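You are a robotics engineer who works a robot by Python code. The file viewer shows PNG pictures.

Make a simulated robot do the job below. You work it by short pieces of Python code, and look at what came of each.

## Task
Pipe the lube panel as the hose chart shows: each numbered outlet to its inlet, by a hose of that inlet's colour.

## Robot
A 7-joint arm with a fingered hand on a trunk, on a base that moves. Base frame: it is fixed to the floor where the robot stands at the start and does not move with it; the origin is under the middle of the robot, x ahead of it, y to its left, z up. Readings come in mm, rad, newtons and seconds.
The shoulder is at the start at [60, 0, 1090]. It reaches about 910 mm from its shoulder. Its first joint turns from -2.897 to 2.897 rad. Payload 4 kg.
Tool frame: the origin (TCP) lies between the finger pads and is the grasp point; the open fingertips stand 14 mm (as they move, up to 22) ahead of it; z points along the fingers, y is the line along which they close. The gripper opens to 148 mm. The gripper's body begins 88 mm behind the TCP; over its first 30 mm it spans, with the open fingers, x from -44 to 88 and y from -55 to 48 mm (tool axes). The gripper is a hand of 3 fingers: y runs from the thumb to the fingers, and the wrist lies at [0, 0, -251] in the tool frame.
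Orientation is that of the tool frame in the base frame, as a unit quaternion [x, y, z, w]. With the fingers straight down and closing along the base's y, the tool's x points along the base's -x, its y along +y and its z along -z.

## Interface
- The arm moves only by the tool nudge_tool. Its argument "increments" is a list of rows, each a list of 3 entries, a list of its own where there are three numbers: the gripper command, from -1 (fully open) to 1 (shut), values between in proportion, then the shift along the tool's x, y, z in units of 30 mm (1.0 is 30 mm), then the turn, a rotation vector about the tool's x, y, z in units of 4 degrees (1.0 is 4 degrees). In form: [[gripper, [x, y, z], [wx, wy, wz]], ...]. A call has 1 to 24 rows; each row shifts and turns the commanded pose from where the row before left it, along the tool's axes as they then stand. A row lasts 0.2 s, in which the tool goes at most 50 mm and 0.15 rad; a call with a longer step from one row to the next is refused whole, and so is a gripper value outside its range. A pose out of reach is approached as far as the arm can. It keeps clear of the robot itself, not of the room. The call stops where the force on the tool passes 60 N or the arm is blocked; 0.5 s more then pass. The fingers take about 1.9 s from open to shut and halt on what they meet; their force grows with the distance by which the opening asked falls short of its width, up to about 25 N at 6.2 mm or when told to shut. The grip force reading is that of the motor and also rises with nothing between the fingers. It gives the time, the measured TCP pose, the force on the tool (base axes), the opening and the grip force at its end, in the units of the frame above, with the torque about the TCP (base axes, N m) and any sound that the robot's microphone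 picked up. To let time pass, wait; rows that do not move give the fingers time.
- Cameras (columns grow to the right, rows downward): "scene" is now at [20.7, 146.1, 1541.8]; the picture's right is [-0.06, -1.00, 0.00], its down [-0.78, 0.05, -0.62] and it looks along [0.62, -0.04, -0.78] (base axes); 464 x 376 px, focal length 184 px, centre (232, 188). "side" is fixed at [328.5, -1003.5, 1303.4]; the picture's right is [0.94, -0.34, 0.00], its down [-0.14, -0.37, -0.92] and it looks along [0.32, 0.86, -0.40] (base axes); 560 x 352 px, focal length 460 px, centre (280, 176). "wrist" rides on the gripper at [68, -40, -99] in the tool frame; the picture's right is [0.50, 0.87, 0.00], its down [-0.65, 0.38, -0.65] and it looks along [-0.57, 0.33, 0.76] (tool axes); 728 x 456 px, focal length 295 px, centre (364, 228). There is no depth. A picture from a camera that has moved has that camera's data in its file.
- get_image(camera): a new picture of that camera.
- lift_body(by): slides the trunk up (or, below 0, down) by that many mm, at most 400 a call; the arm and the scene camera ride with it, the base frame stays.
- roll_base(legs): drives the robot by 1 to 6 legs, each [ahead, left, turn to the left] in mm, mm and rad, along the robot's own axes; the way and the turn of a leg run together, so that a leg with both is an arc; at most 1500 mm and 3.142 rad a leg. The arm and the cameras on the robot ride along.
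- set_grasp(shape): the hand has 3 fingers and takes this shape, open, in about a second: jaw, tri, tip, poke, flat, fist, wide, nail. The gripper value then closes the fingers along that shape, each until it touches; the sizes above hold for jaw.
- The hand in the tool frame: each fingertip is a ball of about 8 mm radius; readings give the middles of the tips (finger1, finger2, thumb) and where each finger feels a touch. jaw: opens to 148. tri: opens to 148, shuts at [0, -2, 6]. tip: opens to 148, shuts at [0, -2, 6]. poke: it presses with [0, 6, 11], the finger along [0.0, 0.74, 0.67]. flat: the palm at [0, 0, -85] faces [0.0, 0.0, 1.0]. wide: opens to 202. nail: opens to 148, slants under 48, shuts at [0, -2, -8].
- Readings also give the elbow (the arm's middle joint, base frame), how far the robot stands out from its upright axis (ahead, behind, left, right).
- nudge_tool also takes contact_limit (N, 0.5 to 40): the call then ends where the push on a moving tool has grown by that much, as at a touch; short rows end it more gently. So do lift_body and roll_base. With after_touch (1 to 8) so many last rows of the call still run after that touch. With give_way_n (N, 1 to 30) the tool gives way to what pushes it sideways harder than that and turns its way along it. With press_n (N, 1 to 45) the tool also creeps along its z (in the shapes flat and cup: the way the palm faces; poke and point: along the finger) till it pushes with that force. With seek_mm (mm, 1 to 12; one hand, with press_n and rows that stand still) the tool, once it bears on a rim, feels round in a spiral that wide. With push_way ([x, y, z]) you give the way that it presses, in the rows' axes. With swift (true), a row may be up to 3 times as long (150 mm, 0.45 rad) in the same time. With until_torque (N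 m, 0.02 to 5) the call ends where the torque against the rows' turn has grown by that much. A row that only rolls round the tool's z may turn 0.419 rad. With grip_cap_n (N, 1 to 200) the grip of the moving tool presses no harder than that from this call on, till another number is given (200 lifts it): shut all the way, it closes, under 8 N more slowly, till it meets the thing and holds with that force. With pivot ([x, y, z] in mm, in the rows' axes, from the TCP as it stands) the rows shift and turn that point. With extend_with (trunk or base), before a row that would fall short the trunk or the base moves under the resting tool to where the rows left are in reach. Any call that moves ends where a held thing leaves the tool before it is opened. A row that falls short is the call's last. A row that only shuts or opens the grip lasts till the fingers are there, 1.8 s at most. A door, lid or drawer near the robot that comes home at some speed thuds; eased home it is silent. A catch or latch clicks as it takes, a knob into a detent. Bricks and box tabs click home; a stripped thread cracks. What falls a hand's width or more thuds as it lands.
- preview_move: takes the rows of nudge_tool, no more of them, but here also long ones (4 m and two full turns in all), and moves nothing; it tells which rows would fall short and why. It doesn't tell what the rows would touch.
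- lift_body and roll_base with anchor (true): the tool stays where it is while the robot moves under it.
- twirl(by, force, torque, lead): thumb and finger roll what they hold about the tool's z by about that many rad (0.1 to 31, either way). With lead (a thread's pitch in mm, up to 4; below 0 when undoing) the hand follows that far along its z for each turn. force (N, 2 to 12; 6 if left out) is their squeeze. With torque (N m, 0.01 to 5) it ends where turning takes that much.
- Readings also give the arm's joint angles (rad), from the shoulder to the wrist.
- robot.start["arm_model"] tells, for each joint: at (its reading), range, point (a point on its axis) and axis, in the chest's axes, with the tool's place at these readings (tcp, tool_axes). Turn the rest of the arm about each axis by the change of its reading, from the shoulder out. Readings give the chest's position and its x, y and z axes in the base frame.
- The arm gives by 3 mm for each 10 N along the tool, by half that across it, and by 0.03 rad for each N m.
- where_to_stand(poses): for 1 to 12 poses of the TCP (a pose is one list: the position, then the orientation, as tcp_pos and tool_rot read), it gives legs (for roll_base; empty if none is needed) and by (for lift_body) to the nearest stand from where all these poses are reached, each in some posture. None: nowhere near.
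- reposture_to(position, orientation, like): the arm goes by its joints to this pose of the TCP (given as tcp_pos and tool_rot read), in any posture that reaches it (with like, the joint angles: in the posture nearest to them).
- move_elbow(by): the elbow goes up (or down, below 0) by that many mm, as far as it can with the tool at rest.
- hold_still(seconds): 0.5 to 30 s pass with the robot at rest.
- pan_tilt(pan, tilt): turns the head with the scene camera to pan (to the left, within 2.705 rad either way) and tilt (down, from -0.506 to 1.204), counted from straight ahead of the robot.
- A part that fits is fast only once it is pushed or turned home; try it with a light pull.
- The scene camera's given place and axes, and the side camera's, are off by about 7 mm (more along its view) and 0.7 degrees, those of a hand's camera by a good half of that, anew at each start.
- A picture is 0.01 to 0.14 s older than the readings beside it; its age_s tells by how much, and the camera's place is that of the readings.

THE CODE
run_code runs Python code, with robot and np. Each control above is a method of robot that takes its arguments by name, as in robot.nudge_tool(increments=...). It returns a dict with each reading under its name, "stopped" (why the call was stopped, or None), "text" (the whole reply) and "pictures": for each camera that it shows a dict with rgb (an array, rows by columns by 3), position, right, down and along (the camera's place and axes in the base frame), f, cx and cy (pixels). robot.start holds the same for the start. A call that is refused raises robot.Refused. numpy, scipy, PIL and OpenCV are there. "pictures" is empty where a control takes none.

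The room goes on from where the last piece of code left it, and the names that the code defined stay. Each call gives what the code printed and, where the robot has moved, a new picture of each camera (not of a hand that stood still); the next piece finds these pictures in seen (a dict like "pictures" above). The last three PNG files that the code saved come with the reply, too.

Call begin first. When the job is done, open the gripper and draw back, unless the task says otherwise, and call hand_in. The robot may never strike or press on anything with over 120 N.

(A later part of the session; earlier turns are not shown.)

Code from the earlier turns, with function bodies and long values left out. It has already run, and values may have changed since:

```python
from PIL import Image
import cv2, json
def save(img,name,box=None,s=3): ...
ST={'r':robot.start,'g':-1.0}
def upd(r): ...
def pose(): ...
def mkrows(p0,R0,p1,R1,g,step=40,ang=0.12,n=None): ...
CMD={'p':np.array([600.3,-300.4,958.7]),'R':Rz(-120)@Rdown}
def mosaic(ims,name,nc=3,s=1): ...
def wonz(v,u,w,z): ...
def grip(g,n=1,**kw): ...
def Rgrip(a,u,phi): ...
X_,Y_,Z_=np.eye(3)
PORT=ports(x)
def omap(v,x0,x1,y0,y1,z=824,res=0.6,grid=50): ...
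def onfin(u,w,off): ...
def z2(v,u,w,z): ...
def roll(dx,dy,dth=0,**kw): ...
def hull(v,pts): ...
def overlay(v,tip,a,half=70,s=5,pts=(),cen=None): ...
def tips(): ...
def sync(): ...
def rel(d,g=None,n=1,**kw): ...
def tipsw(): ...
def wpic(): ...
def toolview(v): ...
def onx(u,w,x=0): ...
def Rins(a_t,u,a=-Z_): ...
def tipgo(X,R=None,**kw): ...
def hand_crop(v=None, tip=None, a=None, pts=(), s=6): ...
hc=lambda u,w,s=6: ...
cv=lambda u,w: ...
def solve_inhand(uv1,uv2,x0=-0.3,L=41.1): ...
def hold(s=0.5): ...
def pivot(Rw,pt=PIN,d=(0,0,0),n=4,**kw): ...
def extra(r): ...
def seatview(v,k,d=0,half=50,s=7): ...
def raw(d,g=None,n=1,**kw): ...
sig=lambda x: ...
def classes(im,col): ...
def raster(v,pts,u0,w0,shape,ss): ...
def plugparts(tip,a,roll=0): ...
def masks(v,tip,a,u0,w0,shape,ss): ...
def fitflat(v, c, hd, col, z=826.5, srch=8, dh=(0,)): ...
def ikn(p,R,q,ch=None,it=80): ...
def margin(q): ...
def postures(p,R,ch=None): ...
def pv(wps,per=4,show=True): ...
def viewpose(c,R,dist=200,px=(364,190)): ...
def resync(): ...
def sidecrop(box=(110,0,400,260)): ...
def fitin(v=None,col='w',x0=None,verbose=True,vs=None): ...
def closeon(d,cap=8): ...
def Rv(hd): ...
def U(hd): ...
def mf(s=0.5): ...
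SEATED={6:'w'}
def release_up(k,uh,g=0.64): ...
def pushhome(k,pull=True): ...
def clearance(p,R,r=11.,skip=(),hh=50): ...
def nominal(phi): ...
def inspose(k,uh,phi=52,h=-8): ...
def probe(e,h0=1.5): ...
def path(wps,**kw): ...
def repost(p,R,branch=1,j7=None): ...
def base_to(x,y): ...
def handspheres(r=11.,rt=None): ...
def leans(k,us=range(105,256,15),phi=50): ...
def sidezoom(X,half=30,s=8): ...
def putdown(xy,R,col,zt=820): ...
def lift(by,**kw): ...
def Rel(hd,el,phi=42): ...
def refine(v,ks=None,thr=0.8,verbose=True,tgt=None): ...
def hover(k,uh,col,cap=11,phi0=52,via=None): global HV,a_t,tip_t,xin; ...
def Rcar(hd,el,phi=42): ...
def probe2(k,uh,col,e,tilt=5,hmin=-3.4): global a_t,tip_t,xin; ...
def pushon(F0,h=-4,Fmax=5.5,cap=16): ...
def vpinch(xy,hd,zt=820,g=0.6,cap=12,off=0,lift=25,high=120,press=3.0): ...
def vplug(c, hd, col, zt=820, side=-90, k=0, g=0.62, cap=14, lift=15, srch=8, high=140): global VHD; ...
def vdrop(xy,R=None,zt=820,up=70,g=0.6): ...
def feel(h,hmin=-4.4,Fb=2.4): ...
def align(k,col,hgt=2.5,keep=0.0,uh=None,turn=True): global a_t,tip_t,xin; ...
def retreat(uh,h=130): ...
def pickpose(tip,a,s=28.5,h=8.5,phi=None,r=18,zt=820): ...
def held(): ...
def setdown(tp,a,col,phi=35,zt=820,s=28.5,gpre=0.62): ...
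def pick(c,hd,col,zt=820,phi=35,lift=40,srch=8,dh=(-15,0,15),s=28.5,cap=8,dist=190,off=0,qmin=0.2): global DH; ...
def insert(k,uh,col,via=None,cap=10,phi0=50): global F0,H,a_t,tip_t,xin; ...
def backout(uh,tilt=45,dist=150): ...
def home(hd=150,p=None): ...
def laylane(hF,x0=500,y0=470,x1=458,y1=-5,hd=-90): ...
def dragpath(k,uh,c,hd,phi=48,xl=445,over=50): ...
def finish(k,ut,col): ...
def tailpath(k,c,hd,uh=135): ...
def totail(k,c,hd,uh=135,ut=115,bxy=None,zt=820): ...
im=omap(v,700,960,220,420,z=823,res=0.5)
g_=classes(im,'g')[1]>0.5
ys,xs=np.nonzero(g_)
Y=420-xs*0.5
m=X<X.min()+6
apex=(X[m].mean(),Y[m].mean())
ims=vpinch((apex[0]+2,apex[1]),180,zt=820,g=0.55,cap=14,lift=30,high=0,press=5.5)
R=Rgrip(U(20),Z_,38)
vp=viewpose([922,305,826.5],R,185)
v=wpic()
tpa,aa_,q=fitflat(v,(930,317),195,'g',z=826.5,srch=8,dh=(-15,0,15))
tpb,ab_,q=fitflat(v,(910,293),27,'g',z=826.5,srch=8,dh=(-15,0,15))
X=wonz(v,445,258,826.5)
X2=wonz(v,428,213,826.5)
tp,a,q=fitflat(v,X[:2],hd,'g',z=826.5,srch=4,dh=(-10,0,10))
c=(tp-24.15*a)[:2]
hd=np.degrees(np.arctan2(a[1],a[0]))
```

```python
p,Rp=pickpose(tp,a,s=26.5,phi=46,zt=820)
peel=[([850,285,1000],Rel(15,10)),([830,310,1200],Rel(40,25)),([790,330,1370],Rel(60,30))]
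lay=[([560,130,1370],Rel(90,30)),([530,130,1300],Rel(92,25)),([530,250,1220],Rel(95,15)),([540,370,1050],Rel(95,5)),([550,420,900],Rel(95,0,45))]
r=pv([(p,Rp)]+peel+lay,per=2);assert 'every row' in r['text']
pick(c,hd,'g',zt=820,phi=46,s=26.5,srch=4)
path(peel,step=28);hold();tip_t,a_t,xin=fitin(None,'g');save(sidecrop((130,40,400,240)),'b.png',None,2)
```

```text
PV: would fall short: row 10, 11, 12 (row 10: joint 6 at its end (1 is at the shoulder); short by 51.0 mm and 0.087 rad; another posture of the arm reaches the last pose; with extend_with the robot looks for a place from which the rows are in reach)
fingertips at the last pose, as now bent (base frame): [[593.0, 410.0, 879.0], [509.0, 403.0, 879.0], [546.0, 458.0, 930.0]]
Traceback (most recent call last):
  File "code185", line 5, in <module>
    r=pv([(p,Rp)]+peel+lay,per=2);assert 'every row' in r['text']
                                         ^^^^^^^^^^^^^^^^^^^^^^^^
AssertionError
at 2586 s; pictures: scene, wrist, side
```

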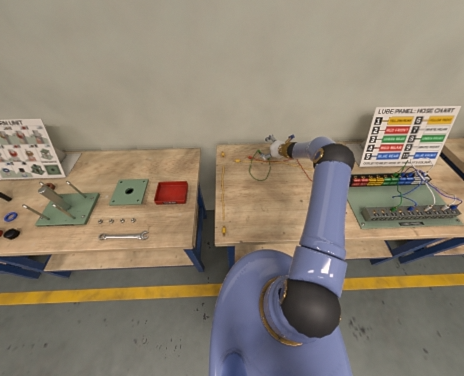

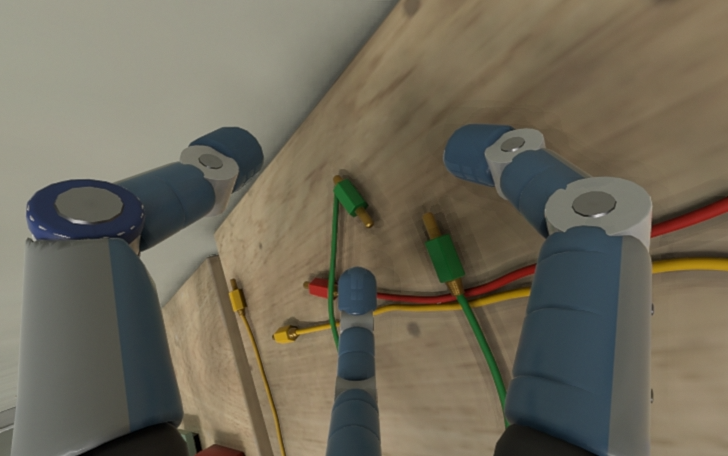

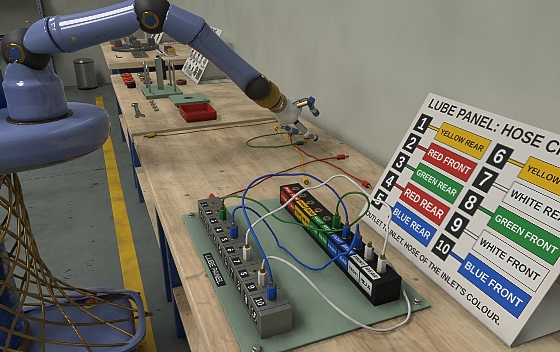

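```python
for h1 in (55,40,25):
    peel=[([850,285,1000],Rel(15,10)),([830,310,1200],Rel(30,25)),([790,330,1370],Rel(40,30))]
    t1=np.array([525,70,0])+45*U(h1)
    lay=[(t1+[0,0,1360],Rel(h1,30)),(t1+[0,30,1290],Rel(h1+8,25)),([545,250,1200],Rel(75,15)),([545,370,1050],Rel(90,5)),([550,420,900],Rel(95,0,45))]
    r=pv([(p,Rp)]+peel+lay,per=2,show=False)
    if 'every row' in r['text']:break
assert 'every row' in r['text'],r['text'];print(h1)
pick(c,hd,'g',zt=820,phi=46,s=26.5,srch=4)
path(peel,step=28);tips();im1=sidecrop((130,40,400,240));path(lay[:1],step=28);im2=sidecrop((130,40,400,240));mosaic([im1,im2],'b.png',2,1.5);tips()
```

```text
55
fit g centre [865.03 270.75] hd -0.3 q 0.71
finger z [829.28 829.93] dz -1.2 [[15.2, 13.9, 14.9], [-14.8, 14.0, 15.0], None]
fit g centre [865.52 272.88] hd -13.3 q 0.76
correction [1.78 1.09 0.  ] dh -12.8
w 13.5 ff 4.6 tips [[11.3, 2.4, 5.3], [-12.9, 2.8, 4.0], [0.5, -10.4, 4.0]] touch [[7.1, 5.0, 6.0], [-8.0, 5.8, 6.9], [0.5, -5.8, 8.8]] F [-0.72, -0.17, 4.24]
   z [828.15 828.76 837.97]
w 10.7 ff 7.4 tips [[10.6, 1.9, 6.0], [-10.7, 3.6, 4.7], [0.5, -6.7, 2.5]] touch [[6.5, 4.2, 9.0], [-5.6, 5.2, 8.9], None] F [0.1, 0.5, -0.5]
w 10.8 ff 7.7 tips [[10.5, 2.4, 4.2], [-10.7, 3.6, 4.7], [0.5, -6.7, 2.5]] touch [[5.8, 3.9, 9.0], [-5.8, 3.8, 9.0], None] F [-0.1, -0.1, -1.3]
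w 10.8 ff 8.9 tips [[10.0, 3.2, 4.0], [-10.7, 3.6, 4.7], [0.5, -6.7, 2.5]] touch [[5.3, 3.5, 9.9], [-6.2, 4.5, 10.4], None] F [-0.4, -0.2, -1.5]
at 2637 s; pictures: scene, wrist, side, a.png, b.png
```

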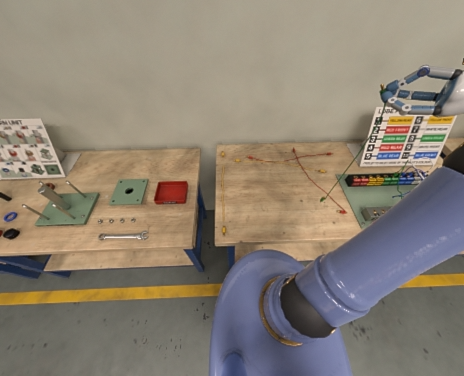

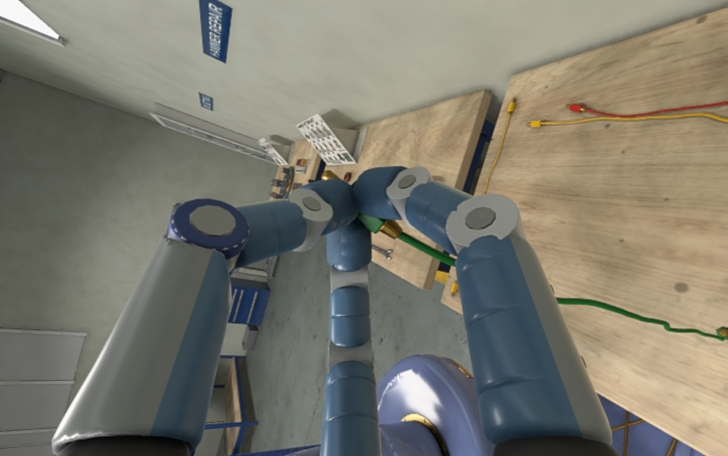

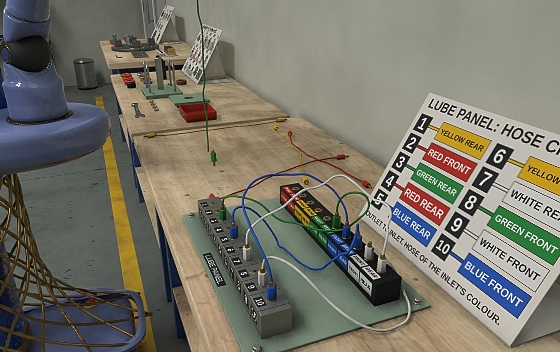

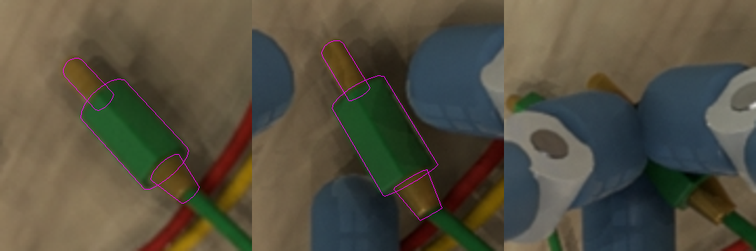

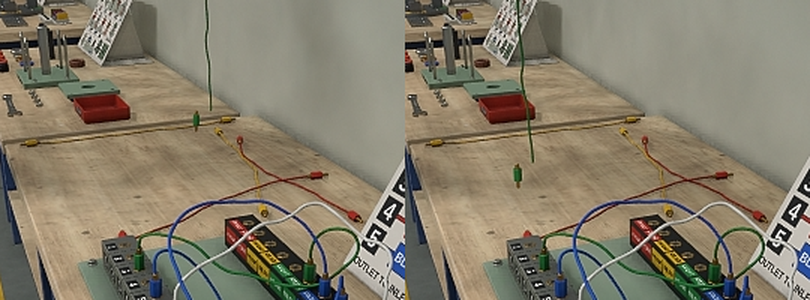

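```python
path(lay[1:],step=28)
def putdown(xy,R,col,zt=820):
    path([([xy[0],xy[1],zt+42],R)],step=12)
    for i in range(3):
        r=upd(robot.nudge_tool(increments=mkrows(CMD['p'],R,np.array([xy[0],xy[1],zt+16.]),R,ST['g'],2),contact_limit=3));sync()
        if not(r['stopped'] and 'held thing' in r['stopped']):break
    hold();grip(0.6,3);hold();sync()
    p0,R0=pose();c=p0+R0@np.array([0,3,10]);hd=np.degrees(np.arctan2(R0[1,2],R0[0,2]));raw([0,0,6],n=2);hold()
    path([(viewpose([c[0],c[1],zt+6.5],R,200)+[0,0,10],R)],g=0.2);hold();v=wpic()
    tp,a,q=fitflat(v,c[:2],hd,col,z=zt+6.5,srch=16,dh=(-30,0,30));save(overlay(v,tp,a,half=60,s=3),'a.png',None,1);return tp,a
tp,a=putdown((550,425),Rel(95,0,45),'g');c=(tp-24.15*a)[:2];hd=np.degrees(np.arctan2(a[1],a[0]))
path([([540,380,1060],Rv(110))]);base_to(78,0);path([([540,330,1060],Rv(140))]);repost(CMD['p'],CMD['R']);v=wpic()
save(omap(v,380,760,-100,480,z=824,res=0.7),'b.png',None,1)
```

```text
fit g centre [547.05 428.59] hd 123.7 q 0.39
rolled [78.2, -0.0, -0.002] [76.5, -1.5, 1140.5] None []
repost [-0.82  0.57 -0.19  1.41  0.11  1.17  1.31] [-0.81, 0.572, -0.18, 1.408, 0.108, 1.169, 1.309] None
at 2667 s; pictures: scene, wrist, side, a.png, b.png
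```

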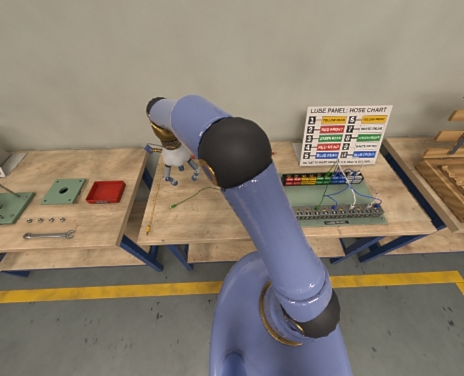

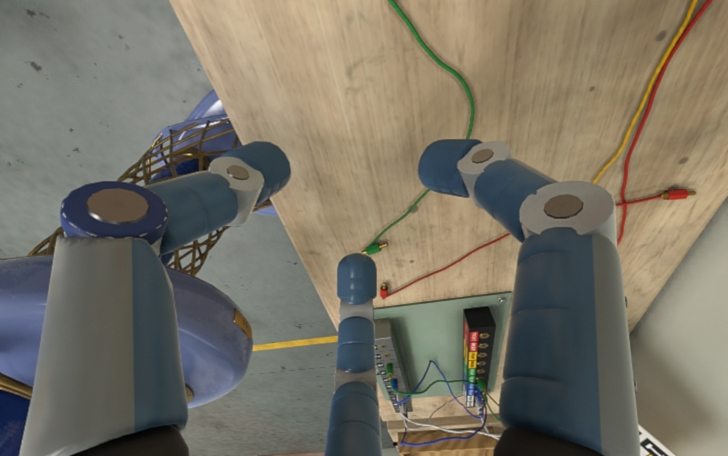

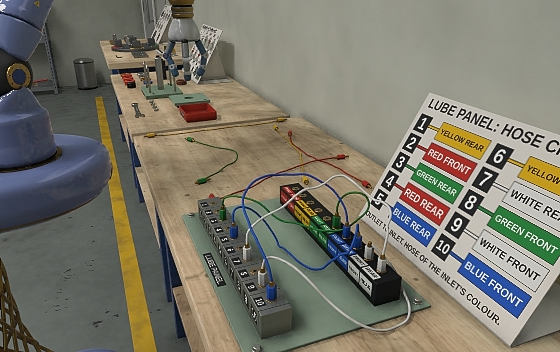

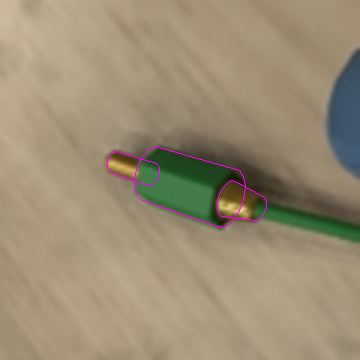

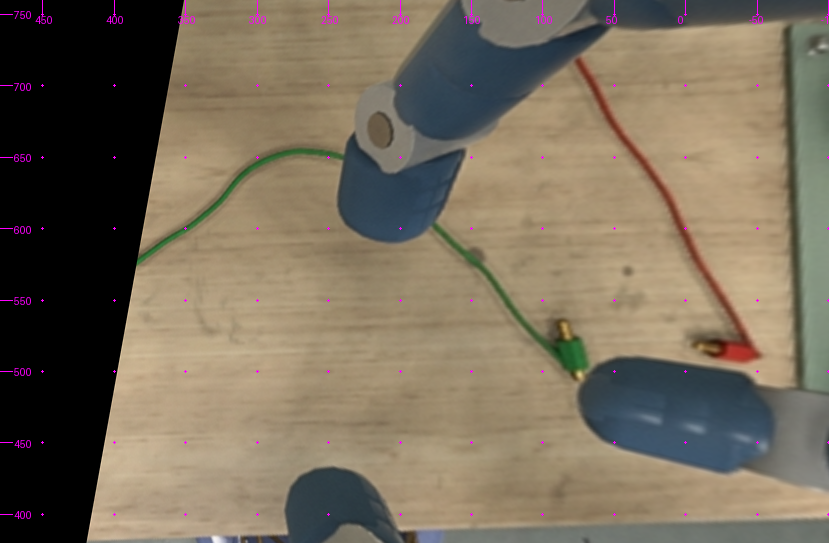

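```python
pi,Ri=inspose(14,135,50,30)
wps=[([590,370,930],Rel(128,-45)),([690,120,990],Rel(135,-85)),([690,-120,965],Rel(135,-90)),(pi+[-12,60,8],Ri)]
p,Rp=pickpose(tp,a,s=28.5,phi=35,zt=820)
r=pv([(p+[0,0,100],Rp),(p,Rp)]+wps+[(pi,Ri),(PORT[14]+[0,0,30],Rv(115))],per=3,show=False);assert 'every row' in r['text'],r['text']
pick(c,hd,'g',zt=820)
path(wps,step=28,ang=0.12)
insert(14,135,'g',phi0=50)
```

```text
fit g centre [546.94 428.06] hd 124.3 q 0.25
finger z [828.99 828.26] dz -0.4 [[22.2, 18.0, 11.1], [-20.6, 18.0, 11.3], None]
fit g centre [546.75 429.73] hd 123.4 q 0.32
correction [0.01 0.3  0.  ] dh -0.9
w 15.4 ff 7.6 tips [[13.4, 2.4, 4.2], [-11.7, 3.3, 4.8], [0.4, -8.9, 2.5]] touch [[7.7, 4.8, 5.9], [-6.9, 5.3, 6.0], [-0.4, -2.8, 7.0]] F [0.81, 0.44, 2.98]
   z [829.61 828.56 839.86]
w 15.1 ff 8.0 tips [[11.4, 3.0, 2.8], [-10.3, 3.3, 3.1], [-0.1, -7.5, 2.2]] touch [[5.5, 5.0, 6.9], [-5.9, 4.6, 7.7], None] F [0.1, 0.1, -0.8]
inhand mid [-0.16  4.78 10.39] phi 54.9 yaw 2.1 tip [  0.81 -17.29  25.9 ] score 54
keep 2 clear [('f270', 'ib', 5.1), ('f30', 'ib', 18.4), ('f150', 'ib', 19.2)]
inhand mid [-0.19  4.9  10.28] phi 54.5 yaw 1.5 tip [  0.51 -17.08  25.94] score 54
  e [-0.35 -0.8   5.68] a [-0.03  0.01 -1.  ]
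inhand mid [-0.22  4.95 10.24] phi 54.5 yaw 1.5 tip [  0.49 -17.03  25.92] score 55
  e [0.14 0.56 3.27] a [-0.02  0.03 -1.  ]
feel [(0.5, -0.5), (-0.5, 0.2), (-1.5, 0.2), (-2.5, 1.2), (-3.5, 2.4)] [ 0.65 -0.91  2.4 ]
w 13.9 ff 9.6 tips [[10.4, 3.8, 4.0], [-10.1, 3.2, 3.5], [0.6, -6.8, 1.7]] touch [[6.4, 4.1, 8.9], [-6.2, 5.1, 8.5], None] F [0.56, -0.3, 2.06]
 pivot [ 0.88 -1.45  0.86]
pushon [(-5.5, 2.7), (-6.8, 4.5), (-8.1, 3.3), (-9.4, 4.1), (-10.7, 6.0), (-12.0, 7.3)] [ 0.79 -0.59  7.31]
w 13.7 ff 13.9 tips [[10.1, 4.4, 4.7], [-10.2, 3.6, 3.3], [0.0, -4.8, 1.1]] touch [[5.9, 6.0, 9.2], [-6.0, 3.3, 8.1], None] F [0.7, 0.02, 6.97]
at 2730 s; pictures: scene, wrist, side, a.png, b.png
```

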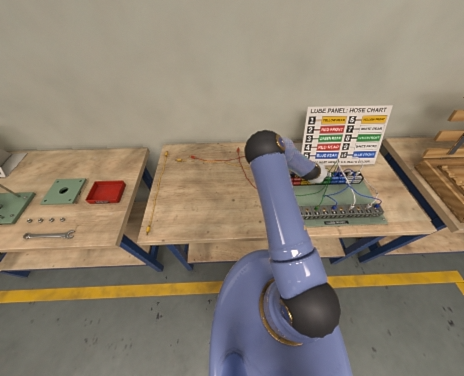

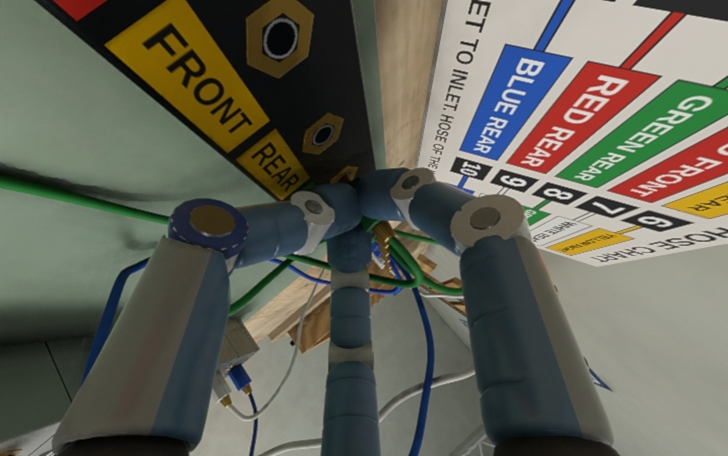

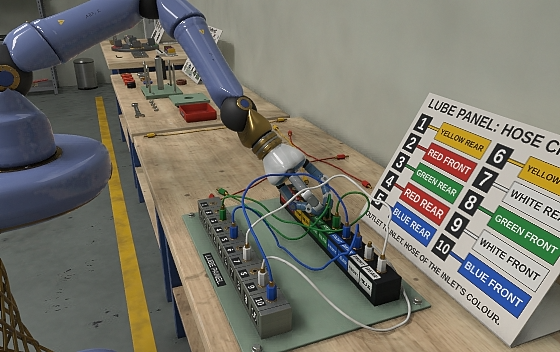

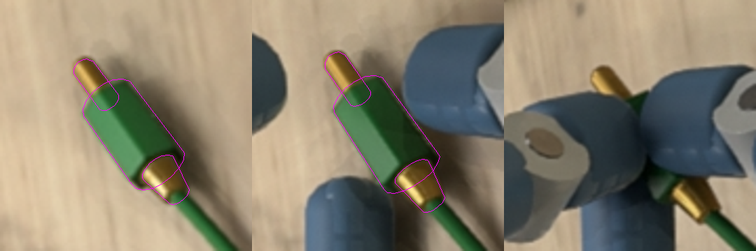

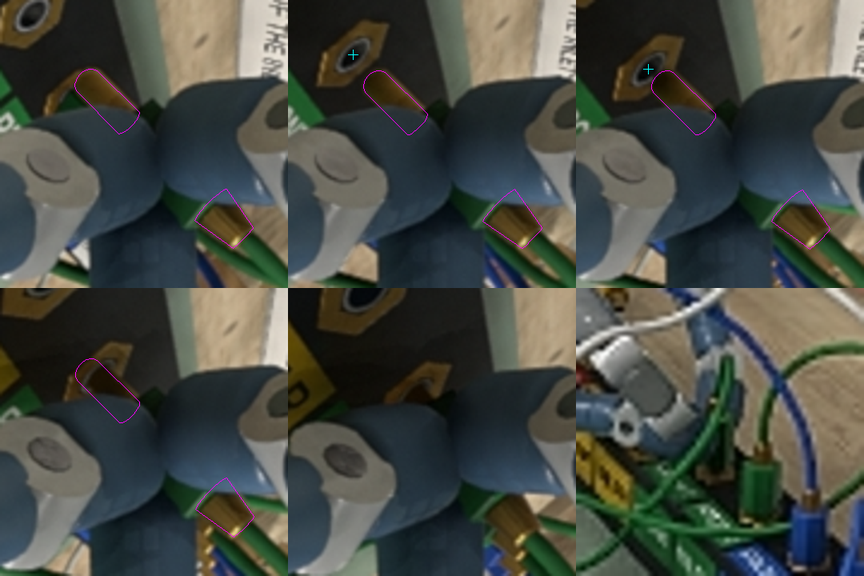

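```python
if finish(14,115,'g') and backout(112):
    path([([620,-60,1030],CMD['R']),([560,110,1030],Rv(150))],g=0.0);hold();v=wpic()
    save(omap(v,400,760,-300,180,z=824,res=0.6),'b.png',None,1);print(ST['r']['joint angles'])
    leans(7,range(150,226,15))
```

```text
t 2735.1 p [687.3, -276.8, 901.2] F [-0.1, -0.8, 0.1] w 25.0 ff 0.1 stop None
   err [-2.57  2.18 -4.97] [-0.01  0.22  0.04]
refine [(12, 0.97), (13, 0.99)] [ 0.35 -0.19 -0.38] res 0.06
w 8.3 ff 25.0 tips [[10.4, 4.9, 6.0], [-10.3, 4.9, 5.2], [-0.9, -10.1, 4.3]] touch [[5.5, 3.9, 6.0], [-6.5, 3.3, 4.4], [1.2, -6.2, 5.1]] F [-0.09, -0.04, 0.31]
[(2.8, -0.2), (4.5, -0.3), (6.6, 1.1), (8.7, -1.9), (10.0, -2.4), (12.0, -2.5), (9.2, -5.3, 'heard: snap'), (10.4, -5.8), (13.1, -6.1), (15.8, -6.2), (19.5, -7.8)]
  pull [ 0.24  1.28 -2.8 ] -5.5
refine [(12, 0.97), (13, 0.93)] [ 0.09 -0.23  0.5 ] res 0.04
SNAP
t 2774.3 p [562.7, 109.4, 1036.0] F [0.2, -0.7, 0.1] w 73.2 ff 0.1 stop None
   err [ 2.7 -0.6  6. ] [ 0.2   0.11 -0.25]
[-0.421, 0.375, -0.204, 1.817, 0.099, 0.96, 0.698]
150 held ('f30', 6, 1.8) open ('f30', 6, 4.7) tripod ('f150', 8, -6.9)
165 held ('f30', 6, 0.9) open ('f30', 6, 0.2) tripod ('f150', 8, -2.7)
180 held ('f30', 6, 4.4) open ('f30', 6, 0.6) tripod ('f150', 8, 4.1)
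195 held ('f150', 8, 1.5) open ('f150', 8, -0.2) tripod ('f30', 6, -0.7)
210 held ('f150', 8, 1.2) open ('f150', 8, 3.2) tripod ('f30', 6, -6.9)
225 held ('f150', 8, 4.5) open ('f150', 8, 9.6) tripod ('f30', 6, -2.7)
at 2775 s; pictures: scene, wrist, side, a.png, b.png
```

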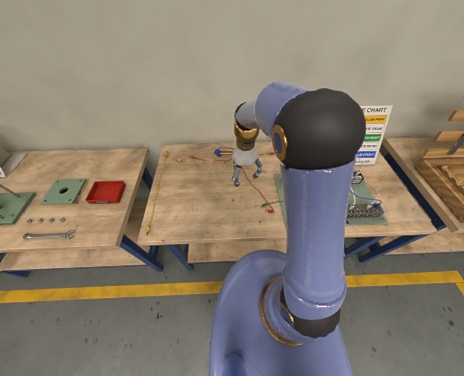

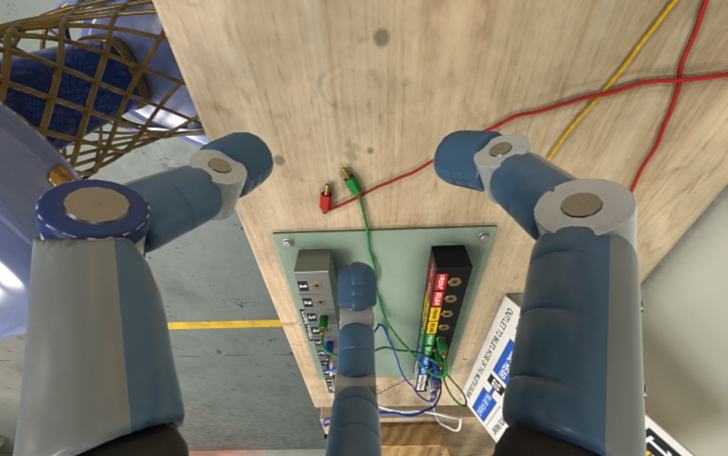

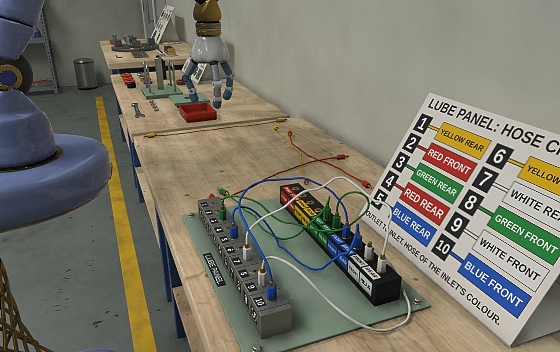

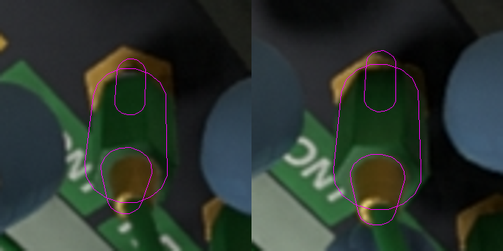

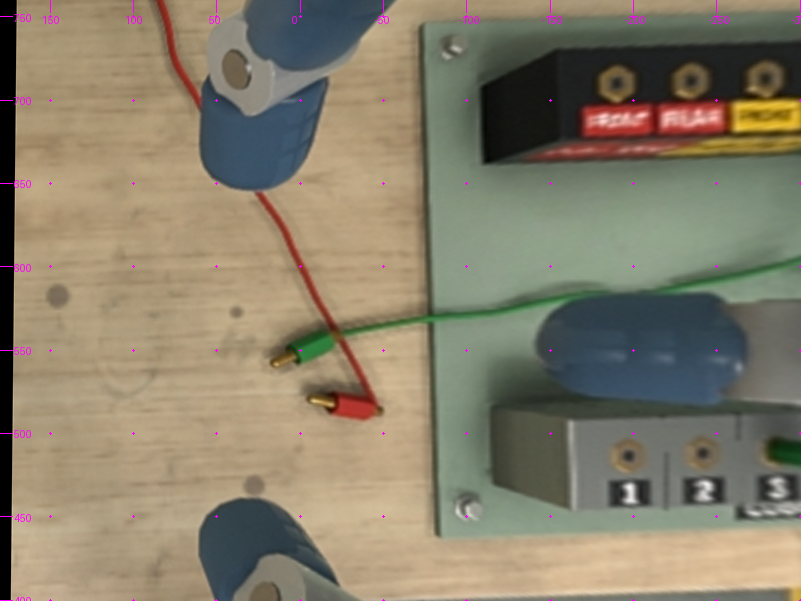

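```python
tp,a,q=fitflat(v,(552,-7),115,'g',z=827,srch=8,dh=(-10,0,10));hd=np.degrees(np.arctan2(a[1],a[0]));c=(tp-24.15*a+a*6)[:2]
R=Rv(hd+90);p=np.array([c[0],c[1],0])-U(hd+90)*2
path([(p+[0,0,920],R)],g=0.68);path([(p+[0,0,850],R)],step=15);resync();F0=mf();v0=wpic()
r=upd(robot.nudge_tool(increments=mkrows(CMD['p'],R,p+[0,0,830],R,0.68,1.5),contact_limit=3));hold();sync();print(tipsw()[:,2])
grip(1,9,grip_cap_n=12);tips();raw([0,2,12],n=3);hold();tips();v1=wpic()
mosaic([np.array(Image.fromarray(v['rgb']).crop((260,110,460,310)).resize((300,300),Image.BICUBIC)) for v in(v0,v1)],'a.png',2)
if held():
    path([([555,68,852],Rv(195))],step=8);print(mf());vdrop((555,70),up=130);hold();v=wpic()
    tp,a,q=fitflat(v,(557,55),105,'g',z=826.5,srch=16,dh=(-20,0,20));c=(tp-24.15*a)[:2];hd=np.degrees(np.arctan2(a[1],a[0]))
```

```text
fit g centre [552.09  -3.57] hd 114.0 q 0.47
[830.22 829.36 830.12]
w 11.8 ff 5.4 tips [[5.7, 4.7, 5.7], [-11.0, 7.0, 4.5], [0.4, -15.8, 6.1]] touch [[3.5, 1.2, 7.8], [-9.9, 1.7, 8.2], [-0.5, -11.5, 8.8]] F [0.04, 0.63, 2.43]
w 11.2 ff 8.2 tips [[3.7, 4.0, 5.0], [-10.5, 5.7, 3.7], [-0.1, -14.9, 3.9]] touch [[3.2, 0.0, 9.4], [-8.6, 2.4, 9.6], [-0.3, -10.3, 8.1]] F [-0.03, -0.31, -0.23]
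[ 0.15 -0.26 -0.32]
drop at [555.   69.9 838.5]
fit g centre [561.62  25.27] hd 98.0 q 0.53
at 2796 s; pictures: scene, wrist, side, a.png
```

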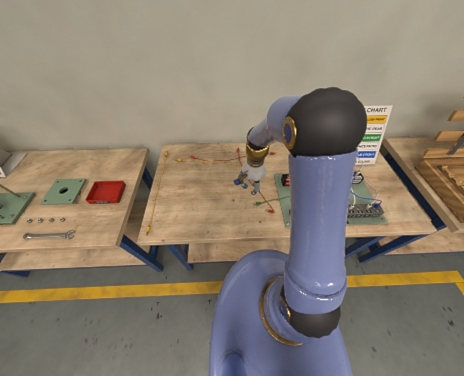

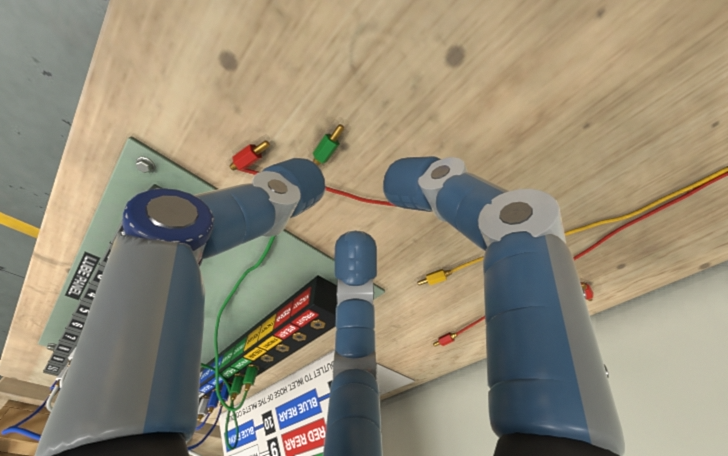

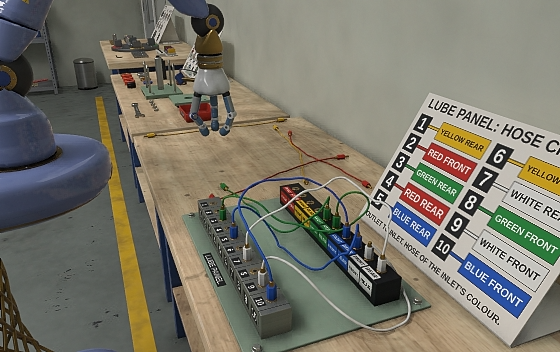

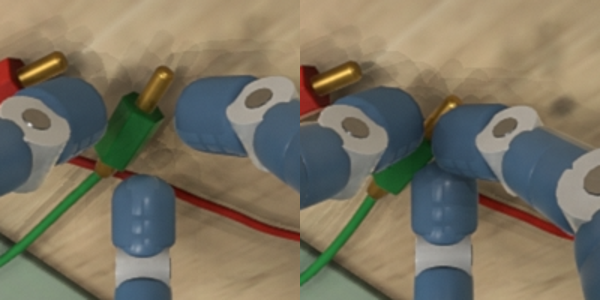

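```python
path([([560,0,1050],Rv(140))]);base_to(-70,-150);path([([560,0,1040],Rv(110))]);repost(CMD['p'],CMD['R'])
pi,Ri=inspose(7,182,48,26)
wps=[([590,-20,930],Rel(110,-40)),([570,-190,1030],Rel(150,-65)),([462,-310,1010],Rel(178,-65)),([462,-400,955],Rel(182,-78)),(pi+[-15,0,5],Ri)]
p,Rp=pickpose(tp,a,s=28.5,phi=37,zt=820)
r=pv([(p,Rp)]+wps+[(pi,Ri),(PORT[7]+[0,0,30],Rv(182))],per=3)
```

```text
rolled [-74.9, -150.7, -0.007] [-71.3, -151.3, 1140.9] None []
repost [-0.36  0.82 -0.18  1.04  0.14  1.29  1.41] [-0.367, 0.826, -0.199, 1.035, 0.148, 1.297, 1.408] None
PV: every row is in reach
fingertips at the last pose, as now bent (base frame): [[517.0, -386.0, 894.0], [519.0, -424.0, 894.0], [484.0, -406.0, 894.0]]
at 2804 s; pictures: scene, wrist, side
```

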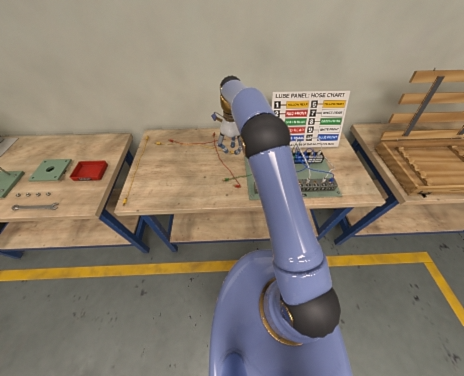

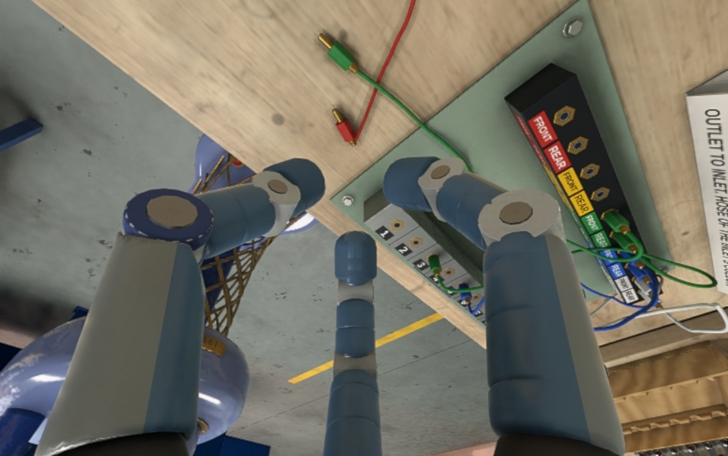

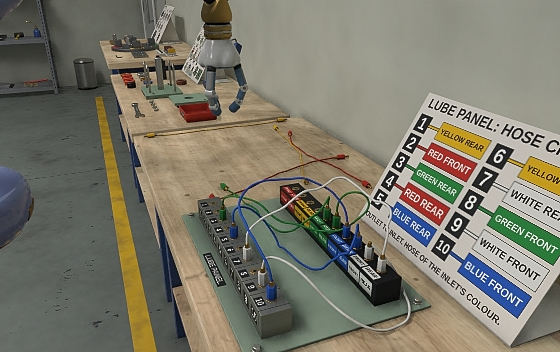

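```python
pick(c,hd,'g',zt=820,phi=37)
path(wps,step=25,ang=0.12);hold();tips();tip_t,a_t,xin=fitin(None,'g');save(sidecrop((170,120,420,340)),'b.png',None,2.5)
```

```text
fit g centre [559.66  26.96] hd 99.7 q 0.30
finger z [828.34 827.05] dz 0.2 [[21.7, 17.8, 10.6], [-21.8, 18.7, 10.9], None]
fit g centre [560.02  26.71] hd 98.8 q 0.33
correction [ 0.09 -0.07  0.  ] dh -0.9
w 15.2 ff 7.5 tips [[12.0, 3.3, 4.1], [-13.5, 3.4, 4.4], [0.1, -10.2, 2.9]] touch [[7.8, 4.8, 6.0], [-7.9, 4.7, 4.7], [0.2, -4.6, 8.1]] F [-0.05, -0.35, 2.97]
   z [829.19 828.94 840.67]
w 15.3 ff 8.1 tips [[10.3, 3.4, 3.8], [-10.7, 3.5, 3.1], [0.6, -7.9, 1.9]] touch [[5.7, 3.6, 6.4], [-5.8, 4.9, 6.7], None] F [-0.9, -0.3, -0.4]
w 15.3 ff 8.0 tips [[10.2, 2.3, 2.7], [-10.0, 3.1, 3.7], [0.6, -7.9, 1.9]] touch [[6.0, 3.8, 6.5], [-6.2, 5.3, 7.4], None] F [0.0, 0.17, -0.05]
inhand mid [-0.61  6.77 10.45] phi 57.9 yaw -2.4 tip [ -1.74 -16.09  24.78] score 36
at 2852 s; pictures: scene, wrist, side, a.png, b.png
```

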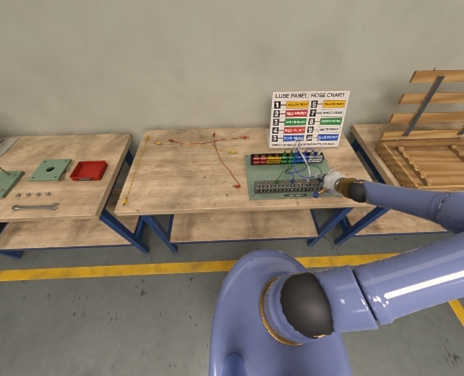

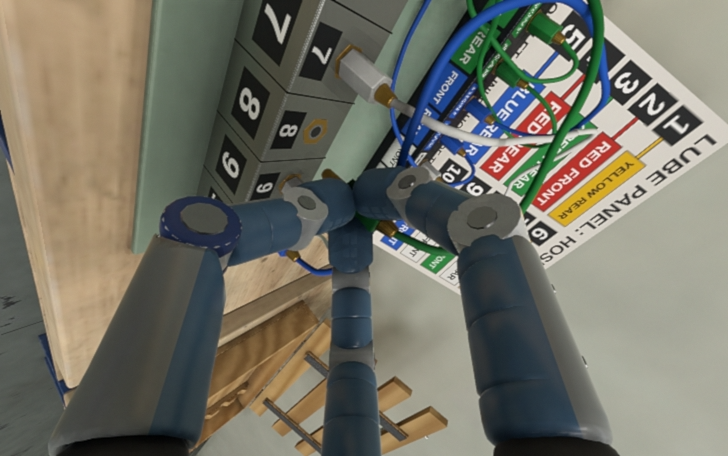

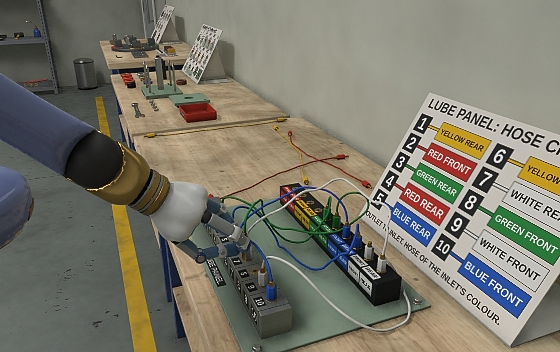

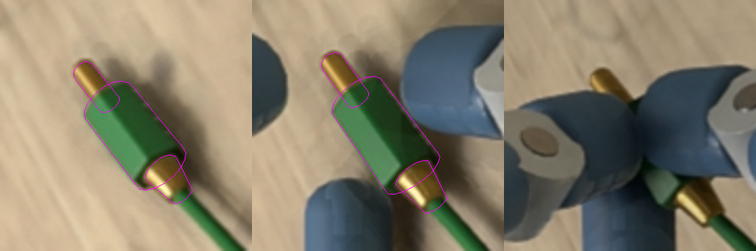

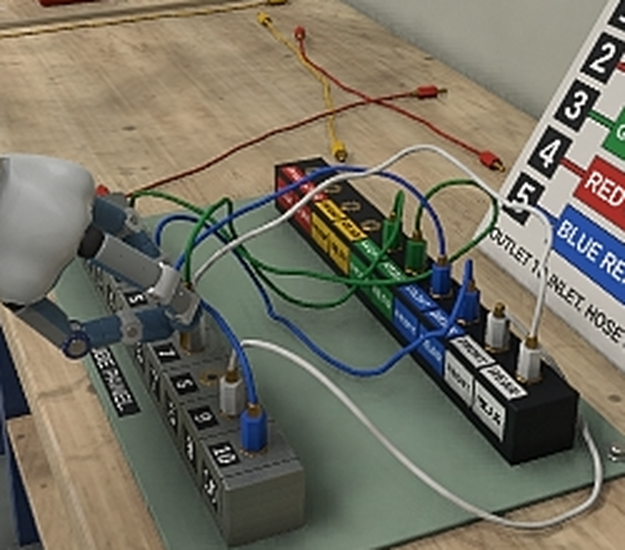

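```python
insert(7,182,'g',phi0=55)
```

```text
inhand mid [-0.62  6.4  10.28] phi 58.0 yaw -2.3 tip [ -1.69 -16.48  24.57] score 33
keep 3 clear [('f270', 'ob', 2.6), ('f150', 8, 5.6), ('f30', 6, 9.5)]
inhand mid [-0.63  6.39 10.47] phi 59.6 yaw -1.9 tip [ -1.54 -16.89  24.13] score 33
  e [-2.03 -0.14  6.47] a [-0.08  0.   -1.  ]
inhand mid [-0.57  6.25 10.51] phi 60.4 yaw -1.3 tip [ -1.17 -17.21  23.85] score 37
  e [ 1.04 -0.8   2.47] a [-0.07  0.01 -1.  ]
feel [(0.5, 0.1), (-0.5, 0.2), (-1.5, -0.2), (-2.5, 0.8), (-3.5, 1.1)] [-1.65 -0.61  1.06]
w 14.8 ff 9.7 tips [[10.2, 2.3, 2.7], [-9.8, 3.1, 3.6], [0.6, -7.9, 1.9]] touch [[4.8, 4.1, 8.3], [-7.0, 4.4, 9.3], [2.7, -6.0, 8.3]] F [-1.86, -0.28, 0.98]
['stopped in row 2: the held thing left the tool; the commanded pose is now the measured one']
 pivot [ 0.6  -0.09  0.26]
 pivot [ 1.14 -0.31  0.03]
['stopped in row 1: the held thing left the tool; the commanded pose is now the measured one']
pushon [(-6.2, 3.6), (-7.5, 1.0), (-8.8, 3.1), (-10.1, 3.1), (-11.4, 4.9), (-12.7, 6.4)] [ 0.5  -0.28  6.43]
w 15.0 ff 13.8 tips [[10.2, 2.3, 2.7], [-10.8, 4.1, 2.9], [-1.1, -6.3, 0.9]] touch [[6.3, 4.2, 7.8], [-6.6, 5.2, 8.8], None] F [0.29, 0.05, 6.35]
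at 2876 s; pictures: scene, wrist, side, b.png
```

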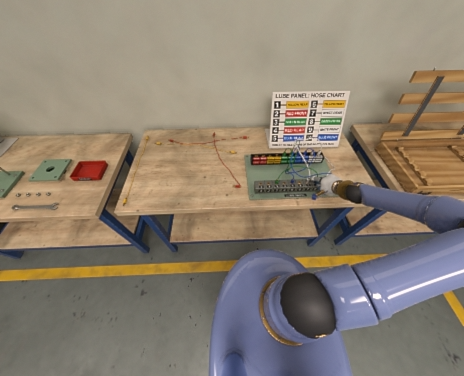

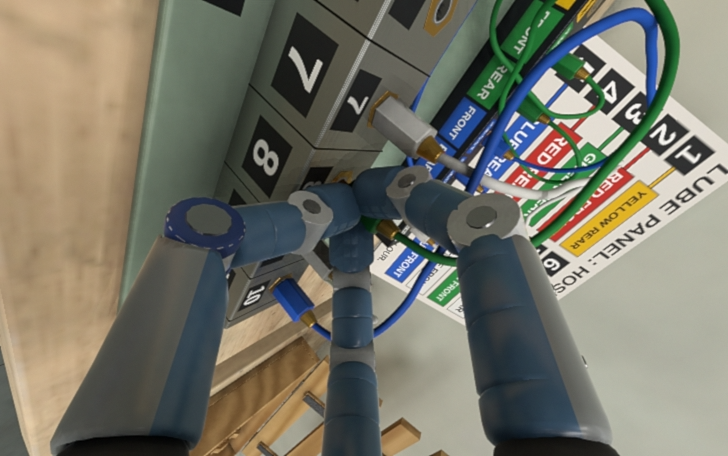

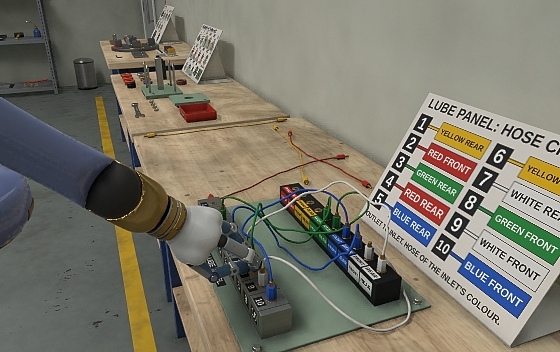

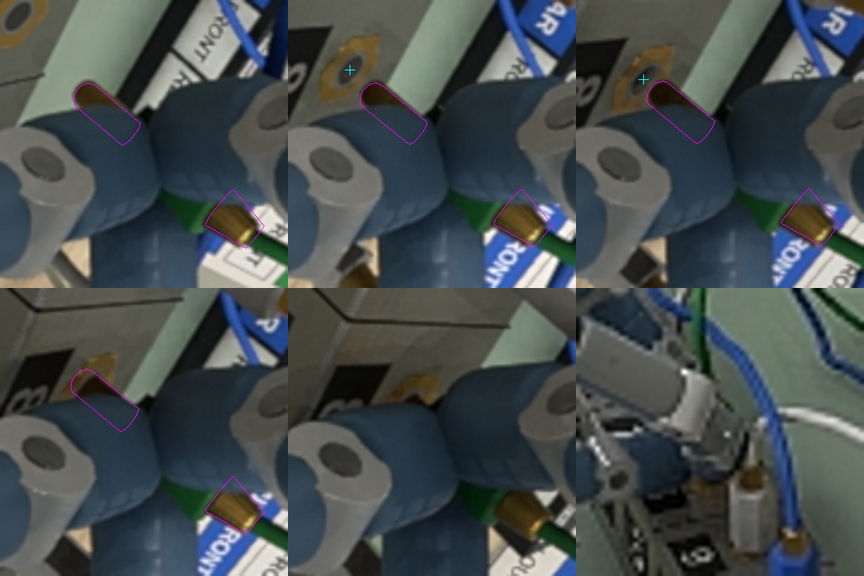

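```python
raw([0,0,-1.2]);print(mf()-F0)
release_up(7,182,g=0.70);v=refine(wpic());ims=[cv2.resize(seatview(v,7,4,half=80,s=3),(400,400)),cv2.resize(sidezoom(PORT[7]+[0,0,35],half=45,s=4),(400,400))];mosaic(ims,'a.png',2);tips()
```

```text
[ 0.8  -0.08  7.09]
no ports
w 21.5 ff 0.0 tips [[16.8, 9.1, 5.4], [-16.9, 9.8, 6.1], [0.3, -18.9, 5.8]] touch None F [-1.24, -0.95, 0.15]
at 2885 s; pictures: scene, wrist, side, a.png
```

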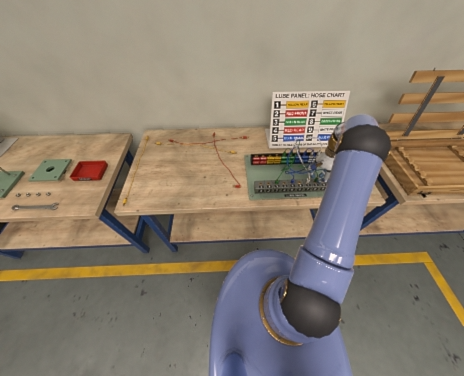

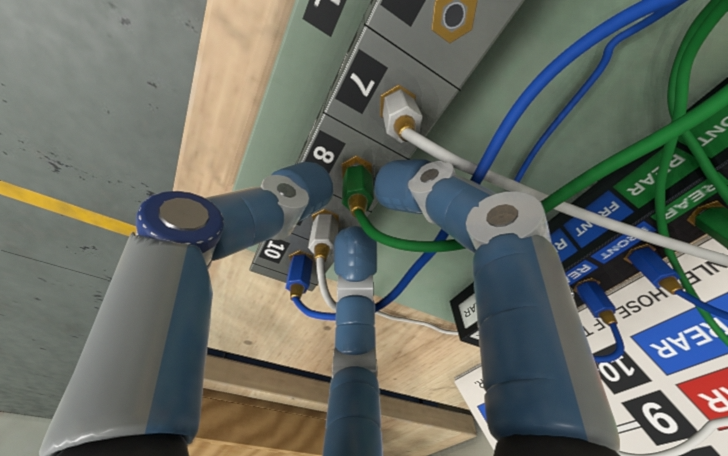

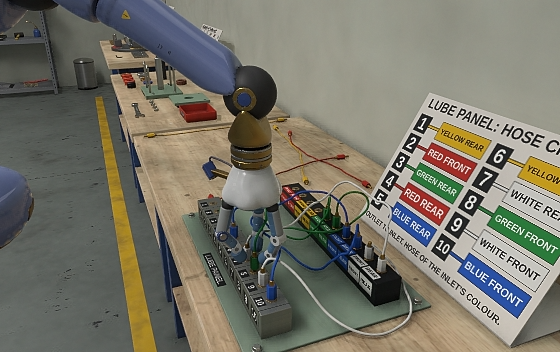

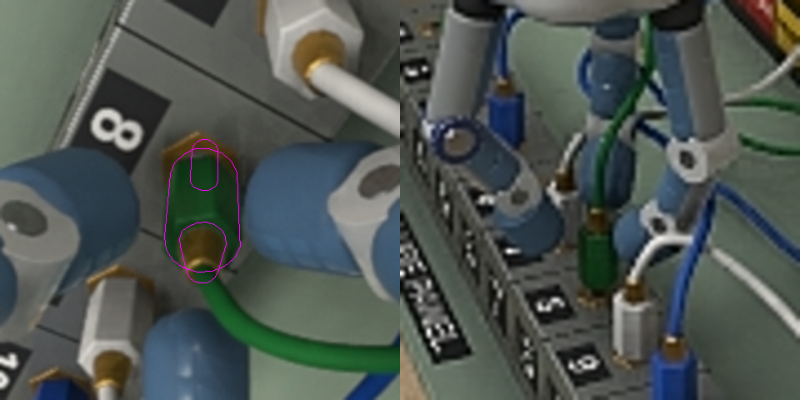

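```python
ok,ims=pushhome(7)
if ok: SEATED[7]='g';print(backout(182,tilt=35,dist=70))
ims.append(cv2.resize(sidecrop((190,120,420,350)),(360,360)));mosaic(ims,'a.png',3)
```

```text
no ports
w 6.6 ff 23.1 tips [[9.1, 6.1, 5.4], [-11.3, 6.1, 6.9], [0.2, -10.6, 6.5]] touch [[4.7, 4.0, 5.9], [-6.7, 3.8, 7.0], [-0.1, -5.9, 5.7]] F [-0.57, 0.07, 0.44]
[(2.1, -0.5), (4.6, -0.7), (8.5, -0.2), (9.3, -0.4), (11.3, -1.1), (10.4, -3.7), (9.8, -4.8, 'heard: snap'), (11.9, -6.2), (12.4, -6.3), (16.8, -6.6)]
  pull [-1.67  0.46 -3.04] -4.1
refine [(5, 0.82)] [0.43 0.25 0.12] res 0.01
SNAP
True
at 2913 s; pictures: scene, wrist, side, a.png
```

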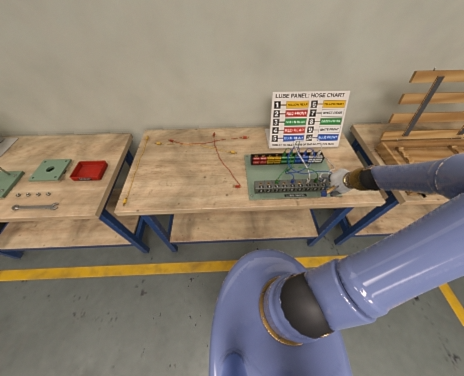

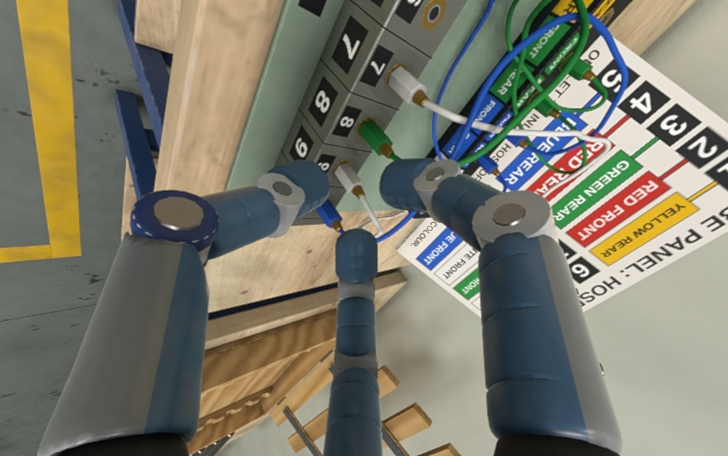

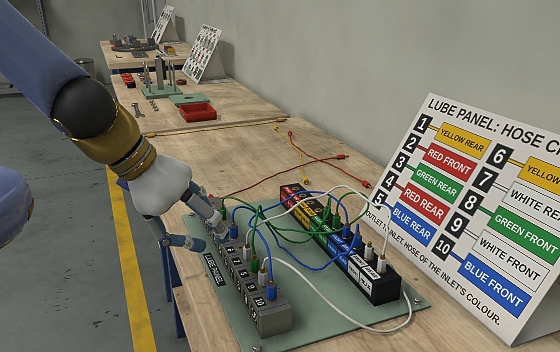

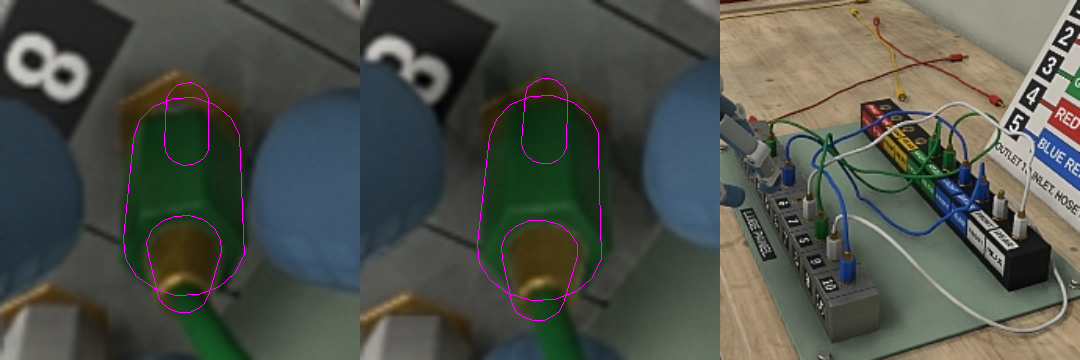

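```python
path([([440,-380,1060],Rel(182,-55)),([480,-250,1130],Rv(220))],g=0.2);repost(CMD['p'],CMD['R'])
base_to(78,480);path([([640,480,1080],Rv(270))]);print(ST['r']['joint angles'])
R=Rgrip(U(0),Z_,35);vp=viewpose([903,533,826.5],R,220)
wps=[([740,500,1020],Rel(-45,-25)),(vp+[0,0,40],R),(vp,R)];r=pv(wps);assert 'every row' in r['text']
path(wps);hold();v=wpic();print(ST['r']['joint angles'])
tp,a,q=fitflat(v,(903,533),0,'y',z=826.5,srch=16,dh=(-15,0,15));c=(tp-24.15*a)[:2];hd=np.degrees(np.arctan2(a[1],a[0]));save(overlay(v,tp,a,half=60,s=3),'a.png',None,1)
```

```text
repost [ 0.08  0.45 -0.16  1.38  0.07  1.31 -0.95] [0.079, 0.454, -0.166, 1.382, 0.08, 1.312, -0.951] None
rolled [85.3, 480.7, -0.009] [81.9, 480.4, 1141.5] None []
[0.028, 0.476, 0.049, 1.496, -0.023, 1.171, -1.555]
PV: every row is in reach
fingertips at the last pose, as now bent (base frame): [[840.0, 465.0, 879.0], [840.0, 530.0, 879.0], [873.0, 496.0, 926.0]]
[-0.609, 1.21, -0.836, 1.614, -0.515, -0.562, -1.934]
fit y centre [898.38 532.61] hd 2.5 q 0.93
at 2930 s; pictures: scene, wrist, side, a.png
```

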